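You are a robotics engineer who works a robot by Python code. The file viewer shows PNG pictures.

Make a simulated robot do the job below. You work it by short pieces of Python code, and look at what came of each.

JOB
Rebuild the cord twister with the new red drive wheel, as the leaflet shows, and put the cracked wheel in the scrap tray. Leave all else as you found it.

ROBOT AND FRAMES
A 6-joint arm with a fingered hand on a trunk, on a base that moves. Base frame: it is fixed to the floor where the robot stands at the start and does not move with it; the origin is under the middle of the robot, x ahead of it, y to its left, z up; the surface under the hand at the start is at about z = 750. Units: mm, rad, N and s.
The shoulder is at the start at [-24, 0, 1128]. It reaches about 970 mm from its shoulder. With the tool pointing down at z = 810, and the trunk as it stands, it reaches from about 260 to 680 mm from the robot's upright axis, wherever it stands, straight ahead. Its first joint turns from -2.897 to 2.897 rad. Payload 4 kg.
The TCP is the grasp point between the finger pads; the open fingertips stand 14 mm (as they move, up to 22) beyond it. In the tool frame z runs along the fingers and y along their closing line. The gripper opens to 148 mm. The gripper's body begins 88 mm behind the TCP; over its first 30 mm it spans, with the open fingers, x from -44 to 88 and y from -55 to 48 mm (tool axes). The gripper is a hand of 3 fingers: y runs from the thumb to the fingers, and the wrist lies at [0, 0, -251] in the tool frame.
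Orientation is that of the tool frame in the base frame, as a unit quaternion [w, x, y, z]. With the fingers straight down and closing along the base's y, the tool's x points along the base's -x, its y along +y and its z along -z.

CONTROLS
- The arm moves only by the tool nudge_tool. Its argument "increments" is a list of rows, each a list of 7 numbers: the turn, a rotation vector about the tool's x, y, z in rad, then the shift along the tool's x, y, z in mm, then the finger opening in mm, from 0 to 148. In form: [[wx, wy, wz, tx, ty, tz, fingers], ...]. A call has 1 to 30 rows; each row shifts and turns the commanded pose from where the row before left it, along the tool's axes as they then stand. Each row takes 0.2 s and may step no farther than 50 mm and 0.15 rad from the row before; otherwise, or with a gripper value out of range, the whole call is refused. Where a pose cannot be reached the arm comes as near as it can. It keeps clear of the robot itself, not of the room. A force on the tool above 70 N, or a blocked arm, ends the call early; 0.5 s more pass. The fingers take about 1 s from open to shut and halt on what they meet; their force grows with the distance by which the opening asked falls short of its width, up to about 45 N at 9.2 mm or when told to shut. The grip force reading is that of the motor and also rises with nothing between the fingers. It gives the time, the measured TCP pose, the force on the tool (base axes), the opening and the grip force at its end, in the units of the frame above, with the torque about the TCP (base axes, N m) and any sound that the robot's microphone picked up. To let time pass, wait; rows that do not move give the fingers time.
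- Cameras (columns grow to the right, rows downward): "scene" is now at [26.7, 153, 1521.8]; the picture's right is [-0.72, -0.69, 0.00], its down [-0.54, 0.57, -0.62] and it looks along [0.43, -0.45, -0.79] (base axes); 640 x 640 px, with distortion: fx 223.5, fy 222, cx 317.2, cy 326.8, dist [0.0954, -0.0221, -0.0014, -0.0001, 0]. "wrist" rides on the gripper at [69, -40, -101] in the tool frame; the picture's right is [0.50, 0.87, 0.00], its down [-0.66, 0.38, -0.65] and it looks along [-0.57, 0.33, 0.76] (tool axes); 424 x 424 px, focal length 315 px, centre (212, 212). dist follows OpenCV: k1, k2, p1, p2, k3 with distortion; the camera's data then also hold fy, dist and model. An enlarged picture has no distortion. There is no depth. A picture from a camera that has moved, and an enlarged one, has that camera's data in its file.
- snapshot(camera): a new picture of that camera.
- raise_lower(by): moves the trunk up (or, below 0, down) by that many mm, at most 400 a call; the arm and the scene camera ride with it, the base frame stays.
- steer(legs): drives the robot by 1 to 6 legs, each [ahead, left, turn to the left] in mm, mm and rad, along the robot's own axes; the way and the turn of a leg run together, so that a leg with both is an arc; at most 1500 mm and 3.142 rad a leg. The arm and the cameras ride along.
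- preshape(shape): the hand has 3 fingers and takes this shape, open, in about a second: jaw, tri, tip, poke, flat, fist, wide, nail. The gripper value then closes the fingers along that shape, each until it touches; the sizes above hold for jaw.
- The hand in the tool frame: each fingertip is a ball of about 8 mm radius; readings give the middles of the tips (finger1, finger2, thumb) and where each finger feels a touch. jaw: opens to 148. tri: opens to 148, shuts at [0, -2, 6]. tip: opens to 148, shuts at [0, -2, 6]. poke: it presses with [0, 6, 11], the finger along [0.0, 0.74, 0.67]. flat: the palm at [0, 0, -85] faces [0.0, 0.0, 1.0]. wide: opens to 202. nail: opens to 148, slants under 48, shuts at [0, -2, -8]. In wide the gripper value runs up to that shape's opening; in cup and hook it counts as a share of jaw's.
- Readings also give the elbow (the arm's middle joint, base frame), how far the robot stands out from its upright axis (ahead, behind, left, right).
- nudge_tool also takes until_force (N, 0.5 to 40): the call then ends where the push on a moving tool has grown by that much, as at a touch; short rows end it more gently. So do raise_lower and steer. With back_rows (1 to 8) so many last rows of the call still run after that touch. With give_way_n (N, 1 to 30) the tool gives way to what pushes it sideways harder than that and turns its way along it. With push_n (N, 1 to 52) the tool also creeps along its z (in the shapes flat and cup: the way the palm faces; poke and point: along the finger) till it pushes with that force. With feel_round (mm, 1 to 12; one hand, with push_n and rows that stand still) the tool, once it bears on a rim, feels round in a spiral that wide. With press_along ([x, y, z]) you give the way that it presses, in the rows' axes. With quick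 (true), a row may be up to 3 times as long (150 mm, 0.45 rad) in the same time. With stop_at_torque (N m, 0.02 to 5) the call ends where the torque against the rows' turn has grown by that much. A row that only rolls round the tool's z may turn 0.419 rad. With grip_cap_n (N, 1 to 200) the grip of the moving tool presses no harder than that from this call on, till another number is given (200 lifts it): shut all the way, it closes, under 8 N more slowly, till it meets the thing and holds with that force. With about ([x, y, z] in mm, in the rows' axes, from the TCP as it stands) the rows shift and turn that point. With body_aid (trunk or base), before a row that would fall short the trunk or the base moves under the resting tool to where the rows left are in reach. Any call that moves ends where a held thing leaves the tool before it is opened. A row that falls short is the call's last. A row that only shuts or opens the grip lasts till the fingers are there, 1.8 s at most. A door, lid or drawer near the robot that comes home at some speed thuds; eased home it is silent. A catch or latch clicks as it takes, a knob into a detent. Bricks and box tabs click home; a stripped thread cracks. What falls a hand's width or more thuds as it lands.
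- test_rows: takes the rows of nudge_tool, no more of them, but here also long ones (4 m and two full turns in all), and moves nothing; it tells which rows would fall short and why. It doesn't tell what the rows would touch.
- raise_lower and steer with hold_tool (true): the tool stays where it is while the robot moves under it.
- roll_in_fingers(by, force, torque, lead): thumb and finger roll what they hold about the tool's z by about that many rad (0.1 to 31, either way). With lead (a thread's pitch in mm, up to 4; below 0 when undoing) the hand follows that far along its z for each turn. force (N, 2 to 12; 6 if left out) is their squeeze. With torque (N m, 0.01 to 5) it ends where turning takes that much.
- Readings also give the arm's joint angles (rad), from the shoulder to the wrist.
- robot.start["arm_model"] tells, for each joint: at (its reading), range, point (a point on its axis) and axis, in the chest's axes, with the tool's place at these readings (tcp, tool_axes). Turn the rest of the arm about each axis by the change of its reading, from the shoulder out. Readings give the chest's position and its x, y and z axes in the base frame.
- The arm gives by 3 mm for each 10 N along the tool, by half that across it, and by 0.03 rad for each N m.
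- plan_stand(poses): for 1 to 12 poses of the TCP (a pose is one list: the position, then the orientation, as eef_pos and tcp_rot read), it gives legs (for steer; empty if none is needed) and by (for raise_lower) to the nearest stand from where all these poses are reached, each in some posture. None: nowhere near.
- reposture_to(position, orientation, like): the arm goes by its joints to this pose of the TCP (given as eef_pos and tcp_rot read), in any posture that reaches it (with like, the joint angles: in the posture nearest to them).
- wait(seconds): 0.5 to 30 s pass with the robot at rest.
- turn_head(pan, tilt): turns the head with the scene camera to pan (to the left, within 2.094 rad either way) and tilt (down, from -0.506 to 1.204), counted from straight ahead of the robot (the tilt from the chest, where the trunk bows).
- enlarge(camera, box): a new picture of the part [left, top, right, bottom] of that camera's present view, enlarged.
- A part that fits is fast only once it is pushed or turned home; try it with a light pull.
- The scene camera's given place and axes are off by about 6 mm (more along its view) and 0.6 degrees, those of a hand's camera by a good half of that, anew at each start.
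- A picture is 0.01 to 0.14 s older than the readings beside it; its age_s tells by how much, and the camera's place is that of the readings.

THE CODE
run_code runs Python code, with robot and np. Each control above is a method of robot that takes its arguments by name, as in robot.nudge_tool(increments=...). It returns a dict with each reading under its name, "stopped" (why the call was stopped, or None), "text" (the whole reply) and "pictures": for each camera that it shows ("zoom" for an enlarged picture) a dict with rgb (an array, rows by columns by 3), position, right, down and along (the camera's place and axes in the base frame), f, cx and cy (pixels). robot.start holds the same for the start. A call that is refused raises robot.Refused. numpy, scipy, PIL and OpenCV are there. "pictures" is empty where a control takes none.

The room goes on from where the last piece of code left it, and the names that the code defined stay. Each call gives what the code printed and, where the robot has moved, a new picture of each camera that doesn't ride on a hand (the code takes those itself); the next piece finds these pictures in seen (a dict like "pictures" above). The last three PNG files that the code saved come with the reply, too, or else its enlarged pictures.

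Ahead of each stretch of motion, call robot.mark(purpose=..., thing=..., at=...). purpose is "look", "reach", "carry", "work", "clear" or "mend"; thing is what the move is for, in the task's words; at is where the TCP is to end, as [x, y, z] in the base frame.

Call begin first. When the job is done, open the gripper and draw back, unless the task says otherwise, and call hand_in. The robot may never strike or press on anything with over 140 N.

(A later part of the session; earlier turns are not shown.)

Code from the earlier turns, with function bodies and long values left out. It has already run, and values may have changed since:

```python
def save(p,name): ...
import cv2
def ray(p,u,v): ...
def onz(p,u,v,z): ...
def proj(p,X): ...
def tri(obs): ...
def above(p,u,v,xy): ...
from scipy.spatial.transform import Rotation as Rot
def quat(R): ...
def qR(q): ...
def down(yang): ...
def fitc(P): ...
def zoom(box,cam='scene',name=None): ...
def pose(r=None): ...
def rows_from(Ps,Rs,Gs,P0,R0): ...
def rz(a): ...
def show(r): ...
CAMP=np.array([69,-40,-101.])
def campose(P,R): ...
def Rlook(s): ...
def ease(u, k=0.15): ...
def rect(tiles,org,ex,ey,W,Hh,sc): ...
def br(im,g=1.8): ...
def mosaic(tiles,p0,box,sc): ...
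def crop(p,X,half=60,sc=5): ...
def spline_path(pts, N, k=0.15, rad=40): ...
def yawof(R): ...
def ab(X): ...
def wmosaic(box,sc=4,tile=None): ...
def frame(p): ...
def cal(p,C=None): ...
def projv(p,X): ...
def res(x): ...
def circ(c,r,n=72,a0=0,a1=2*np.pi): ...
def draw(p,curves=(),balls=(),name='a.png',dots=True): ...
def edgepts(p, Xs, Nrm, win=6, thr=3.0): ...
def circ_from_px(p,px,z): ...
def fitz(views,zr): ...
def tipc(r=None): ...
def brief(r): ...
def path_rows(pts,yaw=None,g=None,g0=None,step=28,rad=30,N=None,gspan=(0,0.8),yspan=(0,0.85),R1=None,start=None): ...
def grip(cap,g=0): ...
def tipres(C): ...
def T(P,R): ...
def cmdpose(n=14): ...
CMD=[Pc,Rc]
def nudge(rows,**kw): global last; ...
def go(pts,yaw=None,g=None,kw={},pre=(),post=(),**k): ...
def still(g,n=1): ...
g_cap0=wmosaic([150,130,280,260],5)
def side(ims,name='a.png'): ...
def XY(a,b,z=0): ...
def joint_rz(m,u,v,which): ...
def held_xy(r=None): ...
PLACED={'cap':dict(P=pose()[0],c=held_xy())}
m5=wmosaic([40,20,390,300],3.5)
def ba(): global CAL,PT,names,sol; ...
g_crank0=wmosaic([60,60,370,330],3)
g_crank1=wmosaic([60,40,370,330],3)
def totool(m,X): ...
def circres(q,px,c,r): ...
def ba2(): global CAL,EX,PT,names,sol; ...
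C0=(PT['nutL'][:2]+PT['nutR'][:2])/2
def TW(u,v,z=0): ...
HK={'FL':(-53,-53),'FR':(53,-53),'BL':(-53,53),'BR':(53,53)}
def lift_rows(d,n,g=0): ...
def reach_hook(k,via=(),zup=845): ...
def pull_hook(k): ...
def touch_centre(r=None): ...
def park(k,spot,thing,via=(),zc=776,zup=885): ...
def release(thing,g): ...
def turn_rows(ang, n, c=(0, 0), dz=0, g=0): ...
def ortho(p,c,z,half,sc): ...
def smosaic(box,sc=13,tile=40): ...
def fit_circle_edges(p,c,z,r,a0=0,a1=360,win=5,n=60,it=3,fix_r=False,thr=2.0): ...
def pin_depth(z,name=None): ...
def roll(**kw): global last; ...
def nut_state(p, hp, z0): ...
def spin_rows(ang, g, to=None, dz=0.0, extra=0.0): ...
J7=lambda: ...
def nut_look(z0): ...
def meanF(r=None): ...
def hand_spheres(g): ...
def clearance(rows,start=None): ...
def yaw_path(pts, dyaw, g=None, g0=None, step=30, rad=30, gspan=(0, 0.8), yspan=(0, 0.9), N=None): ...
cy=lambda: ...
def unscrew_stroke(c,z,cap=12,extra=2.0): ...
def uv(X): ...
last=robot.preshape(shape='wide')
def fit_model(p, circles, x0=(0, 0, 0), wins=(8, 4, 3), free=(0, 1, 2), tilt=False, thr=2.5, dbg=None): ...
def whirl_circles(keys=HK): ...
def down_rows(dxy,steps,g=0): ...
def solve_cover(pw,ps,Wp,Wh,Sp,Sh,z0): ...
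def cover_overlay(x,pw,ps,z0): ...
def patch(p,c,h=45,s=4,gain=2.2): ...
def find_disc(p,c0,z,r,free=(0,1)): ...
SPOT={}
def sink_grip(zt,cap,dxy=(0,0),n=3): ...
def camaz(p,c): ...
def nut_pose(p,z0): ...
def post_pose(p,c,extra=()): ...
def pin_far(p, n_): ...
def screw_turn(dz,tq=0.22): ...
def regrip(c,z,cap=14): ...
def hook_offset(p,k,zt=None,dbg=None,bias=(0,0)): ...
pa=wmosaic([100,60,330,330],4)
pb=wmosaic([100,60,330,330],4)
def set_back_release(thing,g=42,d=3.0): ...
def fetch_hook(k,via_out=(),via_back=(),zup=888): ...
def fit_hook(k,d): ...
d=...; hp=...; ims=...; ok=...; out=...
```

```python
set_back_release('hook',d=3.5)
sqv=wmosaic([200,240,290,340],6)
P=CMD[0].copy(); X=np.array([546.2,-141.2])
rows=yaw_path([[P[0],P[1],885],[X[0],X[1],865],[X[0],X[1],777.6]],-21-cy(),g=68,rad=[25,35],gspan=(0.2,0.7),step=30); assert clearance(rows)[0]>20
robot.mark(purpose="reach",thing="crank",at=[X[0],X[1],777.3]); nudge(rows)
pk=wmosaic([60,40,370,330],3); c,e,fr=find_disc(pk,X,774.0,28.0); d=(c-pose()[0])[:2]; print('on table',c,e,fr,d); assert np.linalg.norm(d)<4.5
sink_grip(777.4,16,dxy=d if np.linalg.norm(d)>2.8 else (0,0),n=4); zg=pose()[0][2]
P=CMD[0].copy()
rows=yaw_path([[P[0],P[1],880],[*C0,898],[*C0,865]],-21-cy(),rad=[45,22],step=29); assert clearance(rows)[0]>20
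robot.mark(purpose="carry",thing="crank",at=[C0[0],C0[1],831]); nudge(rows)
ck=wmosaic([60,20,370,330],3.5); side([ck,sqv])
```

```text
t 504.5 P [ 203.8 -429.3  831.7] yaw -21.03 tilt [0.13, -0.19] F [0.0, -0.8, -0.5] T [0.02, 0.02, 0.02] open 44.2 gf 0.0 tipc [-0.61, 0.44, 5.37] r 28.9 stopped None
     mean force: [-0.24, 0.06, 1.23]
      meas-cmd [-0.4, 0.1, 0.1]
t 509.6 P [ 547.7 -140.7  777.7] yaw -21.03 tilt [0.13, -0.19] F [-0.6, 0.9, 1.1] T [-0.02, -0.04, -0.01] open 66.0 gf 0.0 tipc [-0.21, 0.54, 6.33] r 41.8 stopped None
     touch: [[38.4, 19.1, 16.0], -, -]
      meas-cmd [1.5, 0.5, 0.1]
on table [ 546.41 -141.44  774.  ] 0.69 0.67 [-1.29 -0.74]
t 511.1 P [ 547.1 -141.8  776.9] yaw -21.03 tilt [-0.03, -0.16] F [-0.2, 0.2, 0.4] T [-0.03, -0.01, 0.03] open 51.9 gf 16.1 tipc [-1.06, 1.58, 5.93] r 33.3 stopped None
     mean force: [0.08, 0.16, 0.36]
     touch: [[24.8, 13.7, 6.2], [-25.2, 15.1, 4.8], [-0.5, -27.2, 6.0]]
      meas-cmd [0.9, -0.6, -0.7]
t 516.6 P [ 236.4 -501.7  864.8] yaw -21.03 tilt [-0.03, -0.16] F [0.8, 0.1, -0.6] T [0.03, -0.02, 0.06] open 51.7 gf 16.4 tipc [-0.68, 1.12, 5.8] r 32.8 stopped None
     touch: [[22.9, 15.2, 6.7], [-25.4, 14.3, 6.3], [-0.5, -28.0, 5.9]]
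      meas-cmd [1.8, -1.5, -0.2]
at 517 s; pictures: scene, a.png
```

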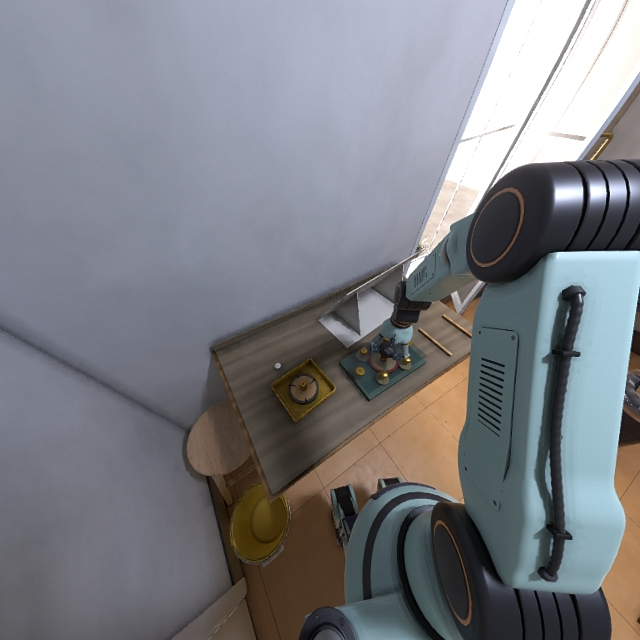

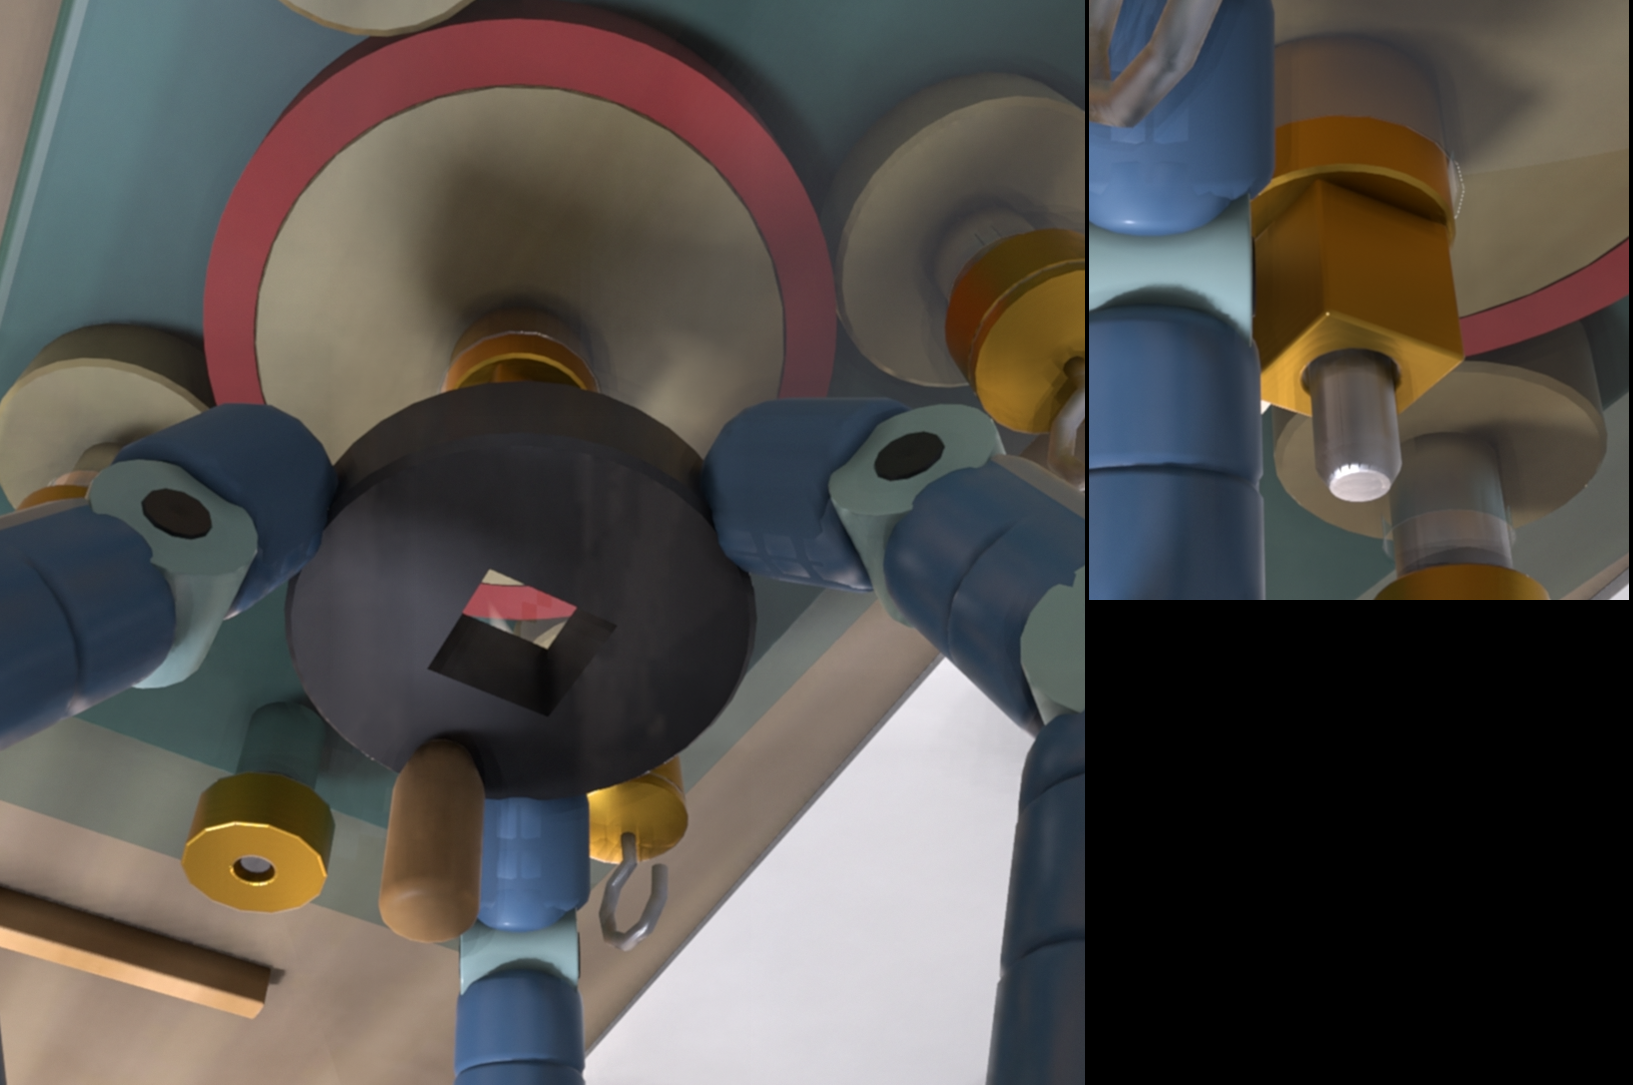

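```python
q=cal(sqv); sq=[onz(q,u-1089,v,829.5) for u,v in ((1328,313),(1464,358),(1265,402))]
print('hub square edges',np.degrees(np.arctan2(*(sq[1]-sq[0])[1::-1]))%90,np.linalg.norm(sq[1]-sq[0]))
print('left edge',np.degrees(np.arctan2(*(onz(q,1262-1089,372,829.5)-sq[0])[1::-1]))%90)
def crank_offset(p):
    P,R=p['tcp']; c=np.array([P[0],P[1],P[2]-3.5]); az=camaz(p,c)
    x,e,fr=fit_model(p,[(c,28.3,az+65,az+295)],wins=(14,7),free=(0,1)); c=c+x[:3]
    x,e,fr=fit_model(p,[(c,28.3,az+65,az+295),(c-[0,0,11.5],28.3,az-45,az+45)],wins=(6,4,3),free=(0,1,2)); c=c+x[:3]
    w=TW(0,0,796.3); xw,ew,fw=fit_model(p,[(w,43.4,az-100,az+100),(w,52,az-100,az+100)],wins=(12,6,3,3)); w=w+xw[:3]
    print('crank',c,e,fr,'wheel',w,ew,fw,'d',c-w); return c,w
for p in (g_crank0,g_crank1): crank_offset(p)
c,w=crank_offset(ck)
q=cal(ck); sq=[onz(q,u,v,c[2]+0.8) for u,v in ((491,569),(617,627),(549,716),(428,668))]
print(np.mean(sq,0),[float(round(np.degrees(np.arctan2(*(sq[i-1]-sq[i])[1::-1]))%90,1)) for i in range(4)],[float(np.linalg.norm(sq[i-1]-sq[i]).round(1)) for i in range(4)])
```

```text
hub square edges 70.29945016338634 15.258079314824373
left edge 67.92245796922721
crank [ 233.16 -499.07  823.34] 0.88 0.77 wheel [ 234.08 -500.81  796.21] 0.38 0.9 d [-0.92  1.74 27.13]
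crank [ 233.87 -497.45  863.15] 1.02 0.7 wheel [ 234.27 -499.73  795.79] 0.35 1.0 d [-0.4   2.28 67.37]
crank [ 235.35 -504.8   862.13] 0.28 0.85 wheel [ 234.12 -500.51  796.4 ] 0.3 0.97 d [ 1.22 -4.3  65.73]
[ 235.41 -504.24  862.93] [70.4, 69.1, 70.3, 70.5] [17.4, 17.4, 17.0, 17.4]
at 517 s; pictures: none, as the robot has not moved
```

```python
def crank_offset(p,dz):
    P,R=p['tcp']; c=np.array([P[0],P[1],P[2]+dz]); az=camaz(p,c)
    x,e,fr=fit_model(p,[(c,28.3,az+65,az+295)],wins=(14,7),free=(0,1)); c=c+x[:3]
    x,e,fr=fit_model(p,[(c,28.3,az+65,az+295),(c-[0,0,11.5],28.3,az-45,az+45)],wins=(6,4,3),free=(0,1,2)); c=c+x[:3]
    w=TW(0,0,796.3); xw,ew,fw=fit_model(p,[(w,43.4,az-100,az+100),(w,52,az-100,az+100)],wins=(12,6,3,3)); w=w+xw[:3]
    print('crank',c,e,fr,'in tool',totool(p,c)[0],'wheel',w,ew,fw,'d',c-w); return c,w
crank_offset(g_crank0,1); crank_offset(g_crank1,1); crank_offset(m5,-42); c,w=crank_offset(ck,-3)
print(cal(ck)['position'],ck['position'],ck['tcp'][0]+ck['tcp'][1]@CAMP, g_crank1['position'],g_crank1['tcp'][0]+g_crank1['tcp'][1]@CAMP)
```

```text
crank [ 233.75 -502.02  827.64] 0.18 0.97 in tool [-3.14  1.36 -0.74] wheel [ 234.08 -500.81  796.21] 0.38 0.9 d [-0.33 -1.21 31.43]
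crank [ 233.24 -497.86  867.7 ] 0.27 0.97 in tool [-0.57 -0.49 -2.2 ] wheel [ 234.27 -499.73  795.79] 0.35 1.0 d [-1.03  1.87 71.91]
crank [ 234.17 -498.59  830.01] 0.49 0.81 in tool [ 2.43 -2.66 39.89] wheel [ 234.16 -500.23  796.51] 0.42 0.93 d [ 0.02  1.64 33.5 ]
crank [ 234.91 -501.86  864.75] 0.41 0.9 in tool [-0.68 -1.34  0.05] wheel [ 234.12 -500.51  796.4 ] 0.3 0.97 d [ 0.78 -1.35 68.35]
[ 223.18 -417.89  967.8 ] [ 222.5 -423.2  966.8] [ 223.88 -422.66  965.59] [ 220.7 -419.   965.9] [ 220.98 -418.8   966.5 ]
at 517 s; pictures: none, as the robot has not moved
```

```python
nudge(down_rows((-1.5,2.4),[2,4,4,4,2.5,1]))
ck2=wmosaic([60,20,370,330],3.5); ck2z=wmosaic([170,160,250,240],6); side([ck2,ck2z])
```

```text
t 518.1 P [ 233.7 -498.2  846.8] yaw -21.03 tilt [-0.03, -0.16] F [-0.6, 0.3, -0.6] T [-0.02, -0.01, 0.02] open 51.7 gf 16.1 tipc [-0.68, 1.12, 5.8] r 32.8 stopped None
     touch: [[23.4, 15.2, 6.7], [-26.3, 15.3, 6.0], [-1.1, -28.2, 6.4]]
      meas-cmd [0.6, -0.4, -0.7]
at 518 s; pictures: scene, a.png
```

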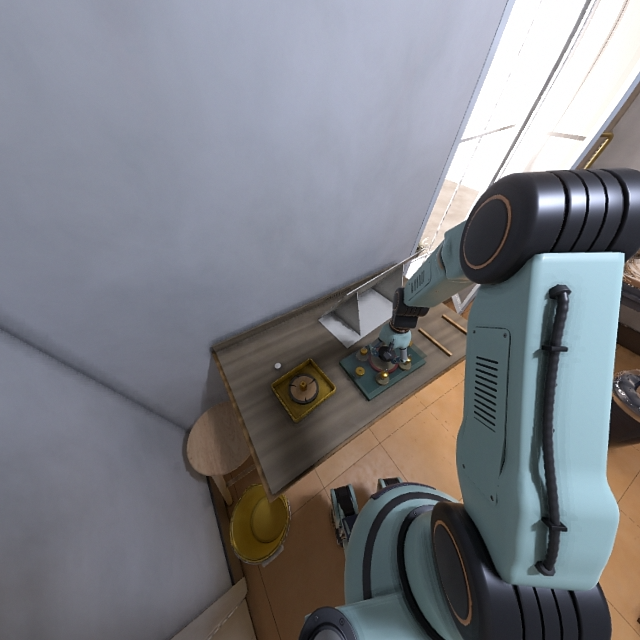

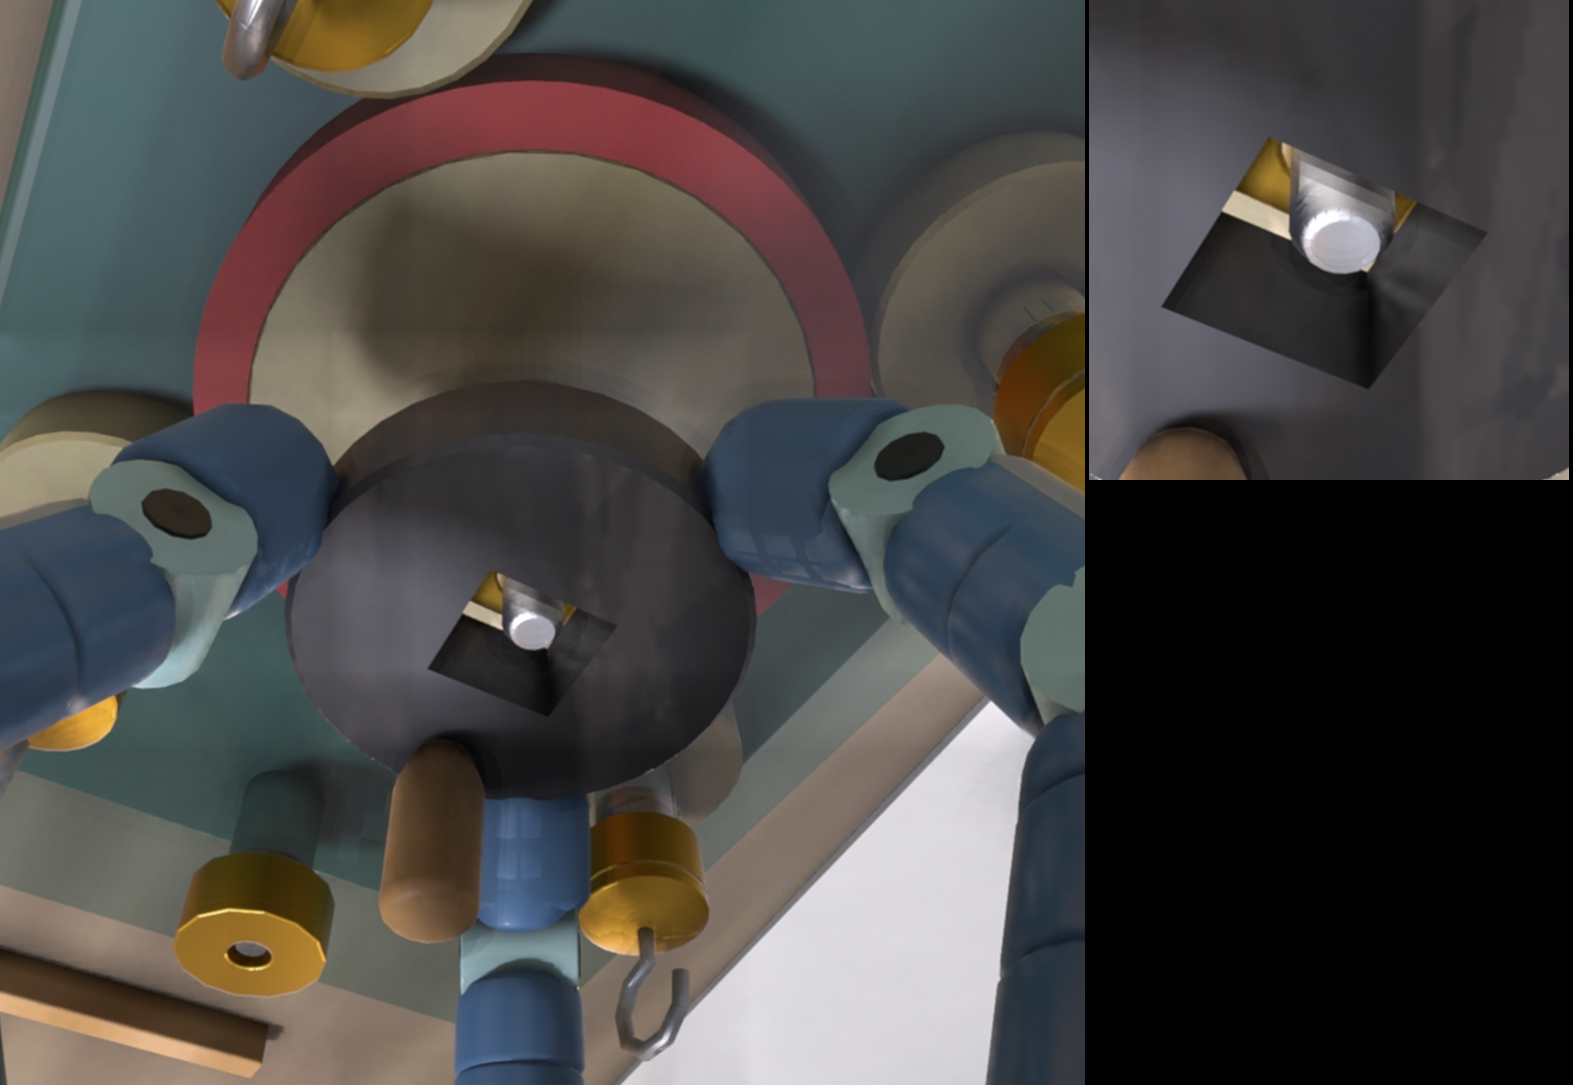

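```python
q=cal(ck2z)
cs=[onz(q,u,v,844.3) for u,v in [(181,137),(398,233),(280,388),(73,306)]]
print(np.round(cs,1)); hc=np.mean(cs,axis=0)
ax=onz(q,254,244,841.5)
print(hc,ax,ax-hc)
print(pose(), CMD)
save(ck2z,'a.png')
```

```text
[[ 228.4 -489.1  844.3]
 [ 244.7 -495.   844.3]
 [ 238.9 -511.1  844.3]
 [ 222.6 -505.4  844.3]]
[ 233.65 -500.16  844.3 ] [ 235.12 -499.81  841.5 ] [ 1.47  0.35 -2.8 ]
(array([ 233.7, -498.2,  846.8]), array([[ 0.36,  0.93, -0.  ],
       [ 0.93, -0.36, -0.  ],
       [-0.  ,  0.  , -1.  ]])) [array([ 233.06, -497.83,  847.5 ]), array([[ 0.36,  0.93,  0.  ],
       [ 0.93, -0.36, -0.  ],
       [ 0.  , -0.  , -1.  ]])]
at 518 s; pictures: a.png
```

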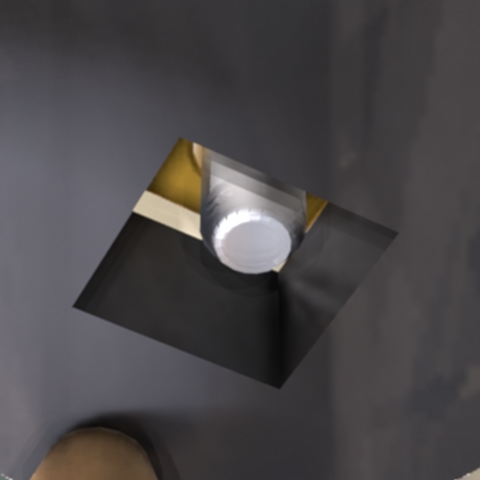

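```python
robot.mark(purpose="carry",thing="crank",at=[235.0,-497.9,830.2])
r=nudge(down_rows((1.3,0.25),[0.5,1,1.5,2,2,2.5,2.5,2.5,2,1.5,1.5]),until_force=4)
print(last['text'])
ck3=wmosaic([0,0,424,424],2) if False else robot.snapshot(camera='wrist')['pictures']['wrist']
save(ck3,'a.png')
```

```text
t 521.0 P [ 233.6 -498.6  830.3] yaw -21.03 tilt [0.13, -0.19] F [0.8, 0.2, 0.7] T [0.01, 0.0, -0.02] open 51.7 gf 15.9 tipc [-0.68, 1.12, 5.8] r 32.8 stopped stopped in row 11: the force on the tool changed by as much as was asked; the commanded pose now lies on the row's line, as far along as the tool got
     touch: [[23.6, 14.9, 5.9], [-25.6, 14.0, 5.4], [-1.6, -27.6, 6.5]]
     stopped in row 11: the force on the tool changed by as much as was asked; the commanded pose now lies on the row's line, as far along as the tool got
      meas-cmd [-0.5, -0.5, 0.3]
t: 521.0
eef_pos: [233.6, -498.6, 830.3]
tcp_rot: [0.002, 0.824, 0.566, 0.0]
wrist_force: [0.8, 0.2, 0.7]
torque: [0.01, 0.0, -0.02]
opening: 51.7
gripper_force: 15.9
shape: wide
fingertips: [[28.1, 16.9, 5.6], [-29.4, 17.0, 5.9], [0.0, -31.7, 5.9]]
touch: [[23.6, 14.9, 5.9], [-25.6, 14.0, 5.4], [-1.6, -27.6, 6.5]]
joint angles: [0.211, 0.62, 0.0, 1.951, 0.061, 0.442, -0.679]
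elbow: [143.1, -341.4, 1375.7]
joints allow a turn about the tool's z of: [3.665, -2.269]
trunk travel left (down, up): [-277.0, 39.0]
robot x, y, heading: [-3.4, -123.9, -0.778]
stands out: [495.0, 276.0, 345.0, 260.0]
chest position: [-41.7, -86.4, 1132.5]
chest axes: [[0.7046, -0.6977, -0.1295], [0.7037, 0.7105, 0.0], [0.092, -0.0911, 0.9916]]
head pan, tilt: [-0.152, 0.902]
stopped in row 11: the force on the tool changed by as much as was asked; the commanded pose now lies on the row's line, as far along as the tool got
at 521 s; pictures: scene, a.png
```

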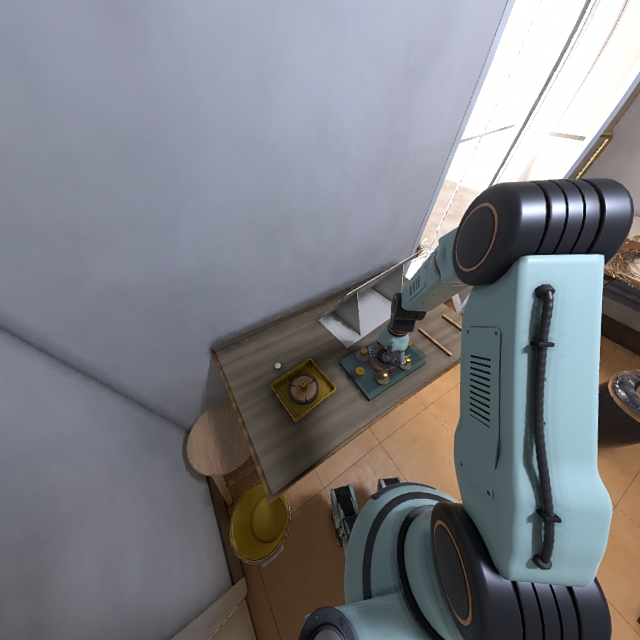

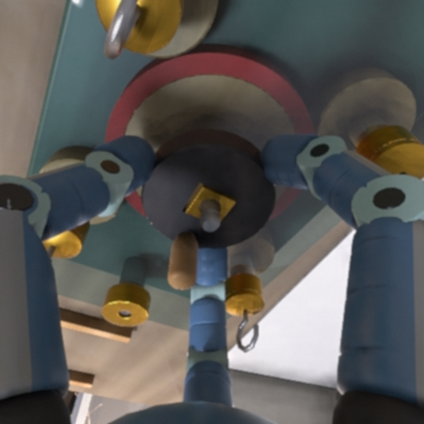

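```python
ck3z=wmosaic([150,140,280,300],5)
save(ck3z,'a.png')
print(PLACED.get('cap'))
s=smosaic([255,345,300,390],12); save(s,'b.png')
print(find_disc(s,XY(335,-172),779,11.3))
```

```text
{'P': array([ 540.5, -255.8,  776.4]), 'c': array([ 541.19, -255.79,  772.63])}
(array([ 537.53, -256.93,  779.  ]), 0.71, 0.73)
at 521 s; pictures: a.png, b.png
```

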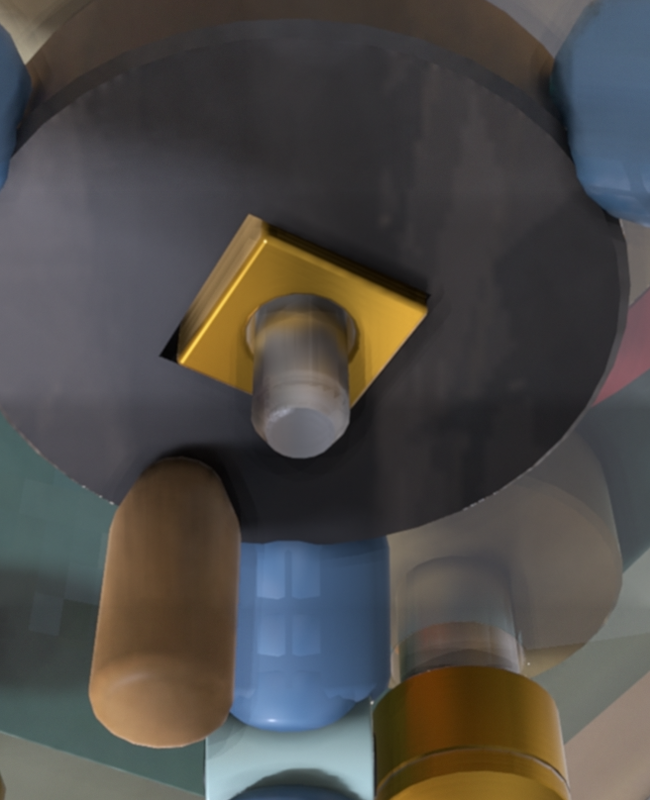

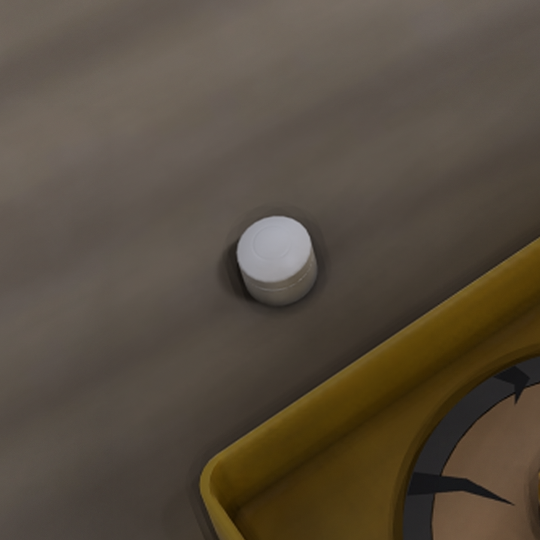

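```python
print('axle',onz(cal(ck3z),302,430,841.5))
P=CMD[0].copy()
capc=np.array([541.0,-255.8])
pts=[[P[0],P[1],905],[400,-330,905],[capc[0],capc[1],880],[capc[0],capc[1],805]]
rows=path_rows(pts,9,40,g0=66,start=tuple(CMD),rad=25,gspan=(0.25,0.75),yspan=(0.2,0.8),step=30)
print(len(rows),clearance(rows))
Pp,Rr=CMD
for r in rows:
    Pp=Pp+Rr@np.array(r[3:6]); Rr=Rr@Rot.from_rotvec(r[:3]).as_matrix(); print(Pp.round(1),round(np.degrees(yawof(Rr)),1),round(r[6],1))
print(robot.test_rows(increments=[[float(x) for x in r] for r in rows])['text'])
```

```text
axle [ 233.88 -499.55  841.5 ]
23 (65, 8, 1)
[ 234.1 -498.1  833.1] -21.1 66.0
[ 234.1 -498.1  842.5] -21.1 66.0
[ 234.1 -498.1  858.2] -21.1 66.0
[ 234.1 -498.1  880.1] -21.1 66.0
[ 242.9 -489.3  902.8] -21.1 66.0
[ 262.9 -469.   905. ] -21.1 66.0
[ 283.1 -448.5  905. ] -18.3 65.7
[ 303.3 -428.   905. ] -15.6 62.9
[ 323.6 -407.5  905. ] -12.9 60.1
[ 343.8 -387.   905. ] -10.1 57.2
[ 364.  -366.5  905. ] -7.4 54.4
[ 384.2 -346.   905. ] -4.7 51.6
[ 406.4 -327.8  903.4] -2.0 48.8
[ 431.1 -313.6  899.5] 0.8 45.9
[ 456.3 -300.4  895. ] 3.5 43.1
[ 481.5 -287.1  890.6] 6.2 40.3
[ 506.6 -273.9  886.1] 8.9 40.0
[ 531.1 -261.   879.1] 9.0 40.0
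[ 541.  -255.8  855.1] 9.0 40.0
[ 541.  -255.8  833.2] 9.0 40.0
[ 541.  -255.8  817.5] 9.0 40.0
[ 541.  -255.8  808.1] 9.0 40.0
[ 541.  -255.8  805. ] 9.0 40.0
every row is in reach
fingertips at the last pose, as now bent (base frame): [[553.0, -225.0, 799.0], [562.0, -282.0, 799.0], [509.0, -260.0, 799.0]]
at 521 s; pictures: scene
```

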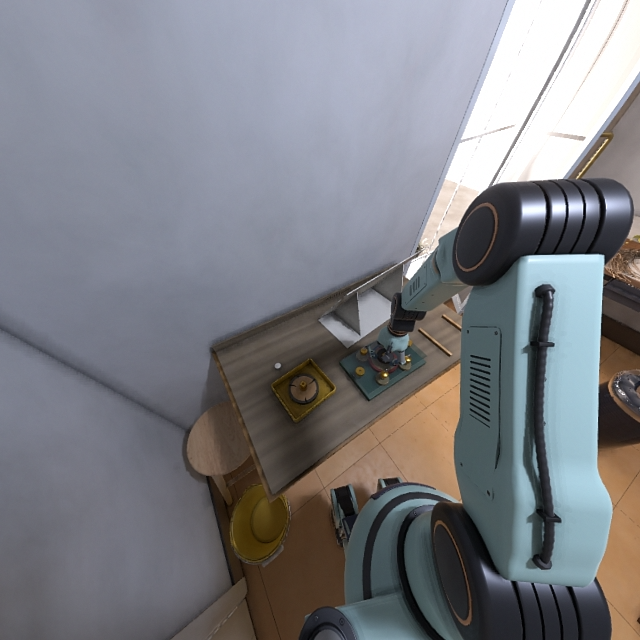

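```python
release('crank',66)
print(last['opening'],last['touch'] if 'touch' in last else None)
robot.mark(purpose="reach",thing="white cap",at=[541.0,-255.8,777.3])
rows=path_rows(pts,9,40,g0=66,start=tuple(CMD),rad=25,gspan=(0.25,0.75),yspan=(0.2,0.8),step=30)
nudge(rows)
pk=wmosaic([130,110,300,280],4); save(pk,'a.png')
print(find_disc(pk,capc,779,11.3))
s=smosaic([335,320,432,408],9); save(s,'b.png')
```

```text
t 521.9 P [ 233.6 -498.5  830. ] yaw -21.03 tilt [-0.03, -0.16] F [-0.1, 0.4, -0.7] T [-0.04, -0.01, -0.02] open 66.2 gf 0.1 tipc [-0.39, 0.2, 6.23] r 41.1 stopped None
     mean force: [0.12, -0.02, 0.68]
      meas-cmd [-0.5, -0.4, -0.0]
66.2 None
t 527.0 P [ 541.  -254.9  804.4] yaw 8.76 tilt [0.22, 0.26] F [0.0, -0.5, 0.2] T [0.01, -0.01, 0.01] open 38.3 gf 0.1 tipc [-0.59, 0.04, 5.7] r 28.0 stopped None
      meas-cmd [0.0, 0.9, -0.6]
(array([ 539.04, -255.62,  779.  ]), 0.86, 0.58)
at 527 s; pictures: scene, a.png, b.png
```

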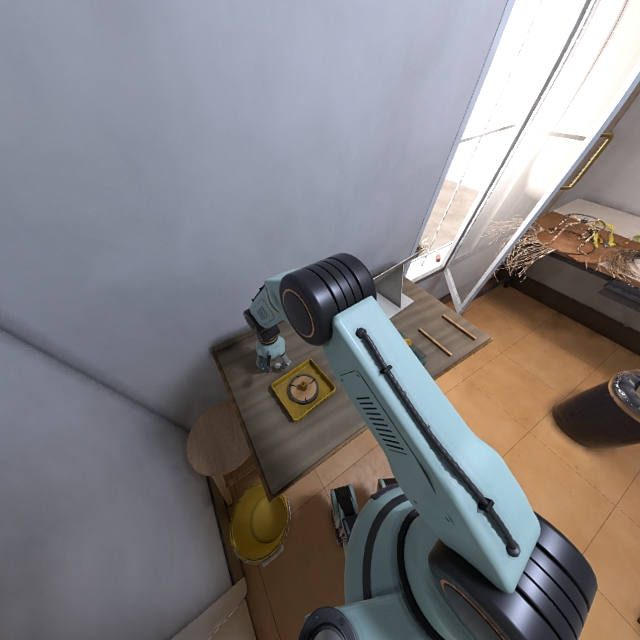

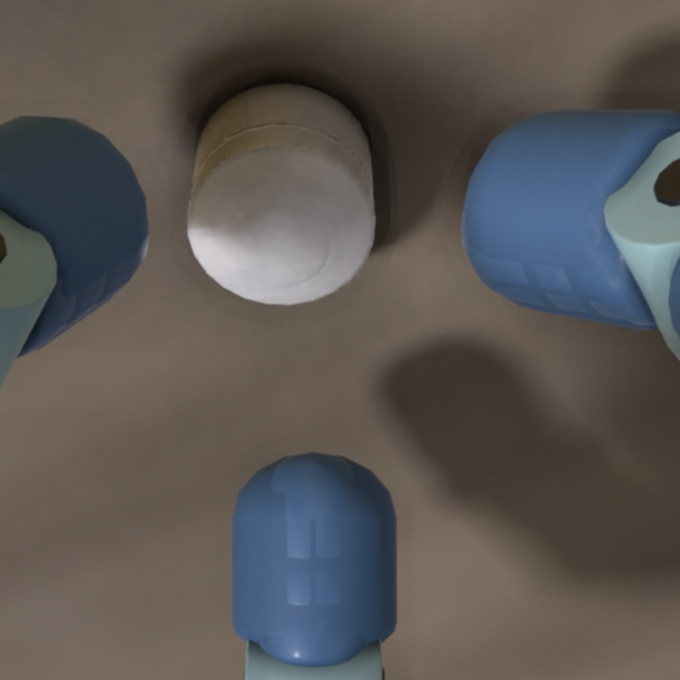

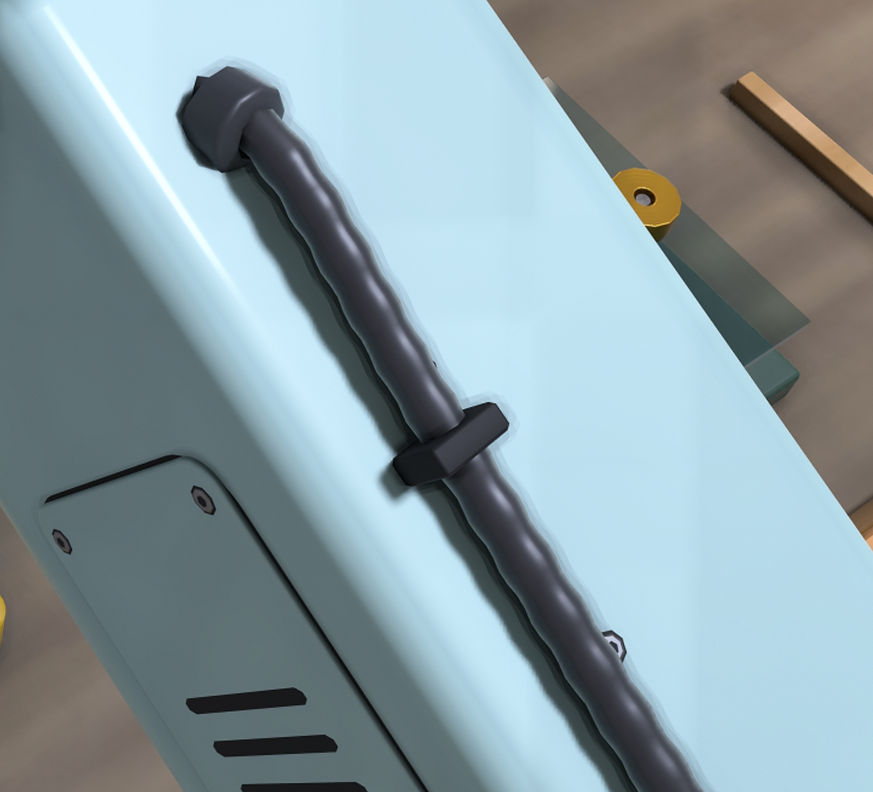

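```python
q=cal(pk)
for z in (777,778,779,780,781,782):
    L=onz(q,188,222,z); Rr=onz(q,375,222,z); B=onz(q,283,304,z); T=onz(q,283,146,z)
    print(z,((L+Rr)/2).round(1),np.linalg.norm(L-Rr).round(1),((B+T)/2).round(1),np.linalg.norm(B-T).round(1))
print('bottom near edge',onz(q,283,84,762.1), 'L/R',onz(q,196,150,762.1),onz(q,371,150,762.1))
print(q['position'])
print(find_disc(pk,(540,-255.6),780,11.3), find_disc(pk,(540,-255.6),781,11.3))
```

```text
777 [ 537.1 -256.4  777. ] 22.7 [ 537.9 -257.1  777. ] 22.6
778 [ 536.8 -255.9  778. ] 22.5 [ 537.5 -256.5  778. ] 22.4
779 [ 536.4 -255.4  779. ] 22.3 [ 537.1 -256.   779. ] 22.2
780 [ 536.  -254.8  780. ] 22.1 [ 536.7 -255.5  780. ] 22.0
781 [ 535.7 -254.3  781. ] 22.0 [ 536.4 -255.   781. ] 21.9
782 [ 535.3 -253.8  782. ] 21.8 [ 536.  -254.4  782. ] 21.7
bottom near edge [ 530.47 -248.01  762.1 ] L/R [ 527.29 -262.37  762.1 ] [ 544.97 -248.23  762.1 ]
[ 489.65 -188.66  907.43]
(array([ 538.7 , -255.25,  780.  ]), 0.86, 0.61) (array([ 538.42, -254.74,  781.  ]), 0.66, 0.62)
at 527 s; pictures: none, as the robot has not moved
```

```python
robot.mark(purpose="reach",thing="white cap",at=[537.0,-256.7,777.4])
nudge(down_rows((-4.2,-1.8),[4,6,6,5,3,1.6,0.8],g=40),until_force=4)
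pk2=wmosaic([130,130,300,300],4); save(pk2,'a.png')
```

```text
t 528.8 P [ 536.1 -256.1  778.5] yaw 8.76 tilt [0.22, 0.26] F [0.0, 0.1, 0.4] T [-0.03, 0.03, 0.02] open 38.3 gf 0.0 tipc [-0.59, 0.04, 5.7] r 28.0 stopped None
      meas-cmd [0.1, 0.8, -0.0]
at 529 s; pictures: scene, a.png
```

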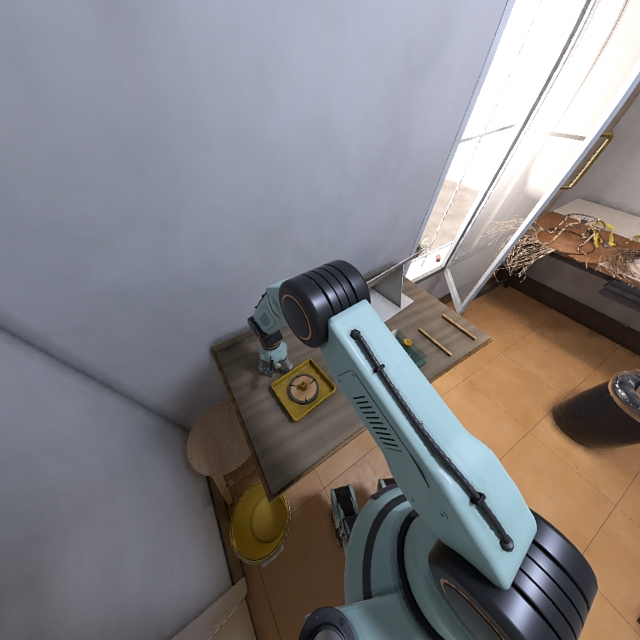

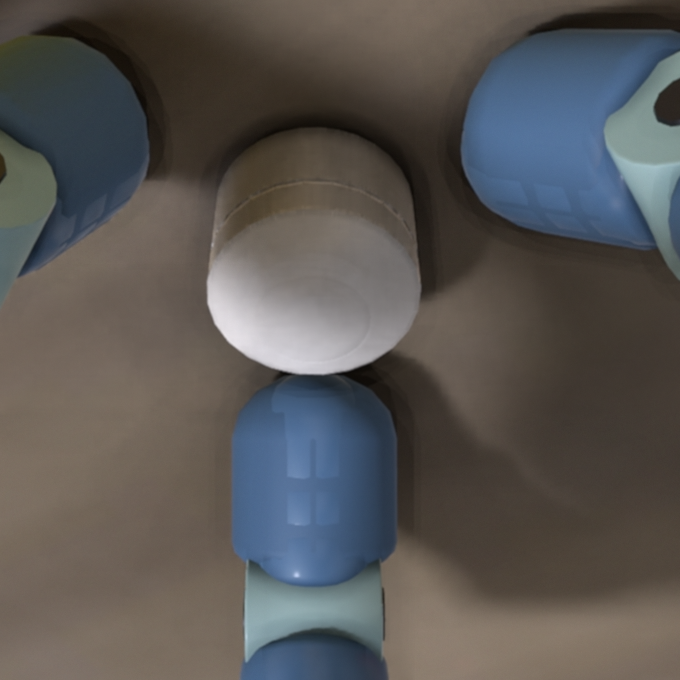

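```python
sink_grip(777.6,25,n=4)
print(last['text'])
cg=wmosaic([130,130,300,300],4); save(cg,'a.png')
try: save(g_cap0,'b.png')
except Exception as e: print(e)
```

```text
t 531.0 P [ 536.7 -256.9  777.5] yaw 8.76 tilt [0.22, 0.26] F [-0.2, 0.5, 0.4] T [0.04, -0.01, -0.04] open 16.3 gf 25.0 tipc [-1.16, 2.23, 5.43] r 15.7 stopped None
     mean force: [-0.06, -0.07, 0.2]
     touch: [[9.3, 6.2, 5.2], [-10.9, 8.3, 4.6], [0.7, -8.9, 4.5]]
      meas-cmd [0.7, 0.0, -0.1]
t: 531.0
eef_pos: [536.7, -256.9, 777.5]
tcp_rot: [0.0, 0.651, 0.759, 0.003]
wrist_force: [-0.2, 0.5, 0.4]
mean force: [-0.06, -0.07, 0.2]
torque: [0.04, -0.01, -0.04]
opening: 16.3
gripper_force: 25.0
shape: wide
fingertips: [[13.6, 7.5, 5.8], [-15.1, 9.4, 5.6], [0.0, -13.4, 4.9]]
touch: [[9.3, 6.2, 5.2], [-10.9, 8.3, 4.6], [0.7, -8.9, 4.5]]
joint angles: [-0.511, 0.927, 0.0, 1.473, -0.101, 0.632, -0.344]
elbow: [305.5, -211.7, 1284.8]
joints allow a turn about the tool's z of: [3.316, -2.618]
trunk travel left (down, up): [-277.0, 39.0]
robot x, y, heading: [-3.4, -123.9, -0.778]
stands out: [537.0, 276.0, 345.0, 260.0]
chest position: [-41.7, -86.4, 1132.5]
chest axes: [[0.7046, -0.6977, -0.1295], [0.7037, 0.7105, 0.0], [0.092, -0.0911, 0.9916]]
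head pan, tilt: [-0.152, 0.902]
at 531 s; pictures: scene, a.png, b.png
```

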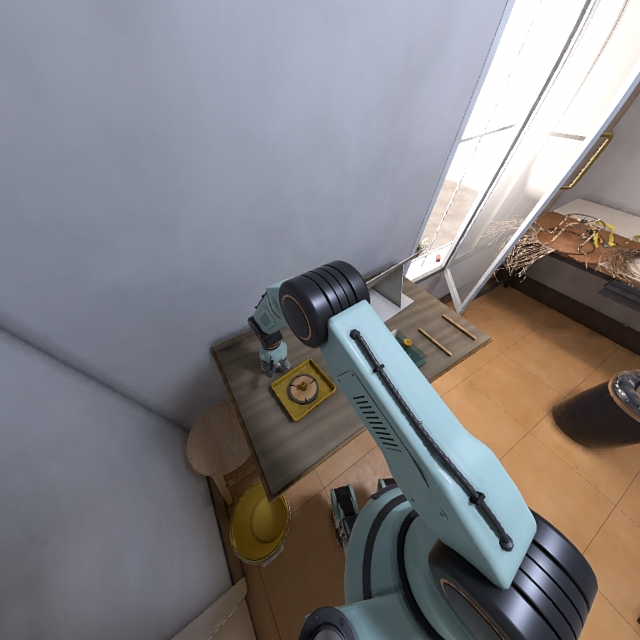

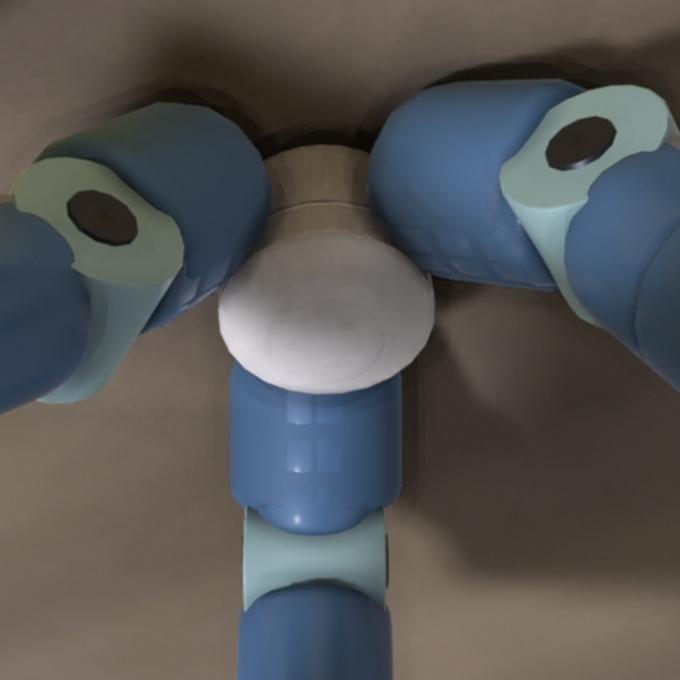

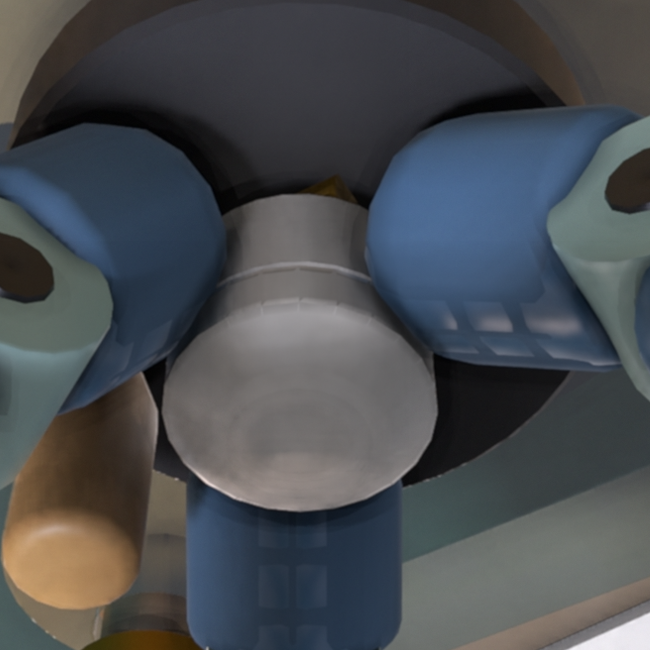

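```python
def capmeas(p,L,Rr,T,B,E,zs,zb):
    q=cal(p)
    for z in zs:
        a=onz(q,*L,z); b=onz(q,*Rr,z); c=onz(q,*T,z); d=onz(q,*B,z)
        print(z,((a+b)/2).round(1),np.linalg.norm(a-b).round(1),((c+d)/2).round(1),np.linalg.norm(c-d).round(1))
    e=onz(q,*E,zb); dd=e[:2]-q['position'][:2]; dd/=np.linalg.norm(dd); print('bottom centre',(e[:2]+11.3*dd).round(1))
capmeas(pk2,(207,291),(421,291),(314,208),(314,374),(314,128),(777,778,779,780),762.1)
capmeas(cg,(218,312),(435,312),(326,234),(326,393),(322,145),(777,778,779,780),762.1)
capmeas(g_cap0,(163,403),(438,403),(300,303),(300,510),(297,194),(844,845,846,847,848,849),830)
print(touch_centre())
```

```text
777 [ 535.4 -256.4  777. ] 22.6 [ 535.8 -256.9  777. ] 22.7
778 [ 534.9 -255.8  778. ] 22.4 [ 535.3 -256.3  778. ] 22.5
779 [ 534.4 -255.1  779. ] 22.2 [ 534.8 -255.6  779. ] 22.3
780 [ 533.9 -254.5  780. ] 22.0 [ 534.3 -255.   780. ] 22.0
bottom centre [ 535.6 -256.9]
777 [ 538.4 -256.8  777. ] 23.1 [ 538.8 -257.4  777. ] 22.2
778 [ 537.8 -256.1  778. ] 22.8 [ 538.3 -256.8  778. ] 22.0
779 [ 537.3 -255.4  779. ] 22.6 [ 537.7 -256.1  779. ] 21.7
780 [ 536.8 -254.8  780. ] 22.4 [ 537.2 -255.4  780. ] 21.5
bottom centre [ 538. -257.]
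844 [ 236. -500.  844.] 23.3 [ 236.7 -500.8  844. ] 23.2
845 [ 235.5 -499.3  845. ] 23.1 [ 236.1 -500.1  845. ] 23.0
846 [ 235.  -498.6  846. ] 22.9 [ 235.6 -499.4  846. ] 22.7
847 [ 234.4 -498.   847. ] 22.6 [ 235.1 -498.8  847. ] 22.5
848 [ 233.9 -497.3  848. ] 22.4 [ 234.5 -498.1  848. ] 22.3
849 [ 233.4 -496.6  849. ] 22.2 [ 234.  -497.4  849. ] 22.0
bottom centre [ 235.3 -499.9]
[ 539.14 -257.84  772.74]
at 531 s; pictures: none, as the robot has not moved
```

```python
P=CMD[0].copy()
tgt=np.array([234.6-1.7,-500.0+0.2,876])
pts=[[P[0],P[1],880],[400,-330,915],[tgt[0],tgt[1],915],tgt.tolist()]
rows=path_rows(pts,9,0,start=tuple(CMD),rad=25,step=28)
print(len(rows),clearance(rows))
Pp,Rr=CMD
for r in rows:
    Pp=Pp+Rr@np.array(r[3:6]); Rr=Rr@Rot.from_rotvec(r[:3]).as_matrix(); print(Pp.round(1),round(np.degrees(yawof(Rr)),1),round(r[6],1))
assert clearance(rows)[0]>20
robot.mark(purpose="carry",thing="white cap",at=[232.9,-499.8,845.5])
nudge(rows)
cp1=wmosaic([140,90,290,260],5); save(cp1,'a.png')
cp1f=robot.snapshot(camera='wrist')['pictures']['wrist']; save(cp1f,'b.png')
```

```text
24 (64, 15, 1)
[ 536.  -256.9  780.4] 9.2 0.0
[ 536.  -256.9  788.9] 9.2 0.0
[ 536.  -256.9  803.1] 9.2 0.0
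[ 536.  -256.9  822.8] 9.2 0.0
[ 536.  -256.9  848.1] 9.2 0.0
[ 531.2 -259.5  874.2] 9.2 0.0
[ 510.6 -270.5  886.5] 9.2 0.0
[ 487.3 -283.1  892.5] 9.1 0.0
[ 464.  -295.6  898.5] 9.1 0.0
[ 440.7 -308.1  904.5] 9.1 0.0
[ 417.5 -320.7  910.5] 9.1 0.0
[ 395.4 -336.   914.3] 9.1 0.0
[ 375.8 -354.6  915. ] 9.1 0.0
[ 356.8 -373.9  915. ] 9.1 0.0
[ 337.7 -393.3  915. ] 9.0 0.0
[ 318.7 -412.6  915. ] 9.0 0.0
[ 299.7 -431.9  915. ] 9.0 0.0
[ 280.6 -451.3  915. ] 9.0 0.0
[ 261.6 -470.6  915. ] 9.0 0.0
[ 243.9 -488.6  913.9] 9.0 0.0
[ 234.1 -498.6  901.3] 9.0 0.0
[ 232.9 -499.8  887.3] 9.0 0.0
[ 232.9 -499.8  878.8] 9.0 0.0
[ 232.9 -499.8  876. ] 9.0 0.0
t 536.1 P [ 232.8 -498.8  877.5] yaw 8.76 tilt [0.22, 0.26] F [0.0, 0.0, -1.3] T [-0.03, 0.03, 0.0] open 17.1 gf 25.4 tipc [-1.31, 3.18, 5.13] r 15.5 stopped None
     touch: [[10.1, 6.0, 5.3], [-10.6, 7.5, 4.9], [-0.3, -8.7, 4.8]]
      meas-cmd [-0.1, 1.0, 1.5]
at 536 s; pictures: scene, a.png, b.png
```

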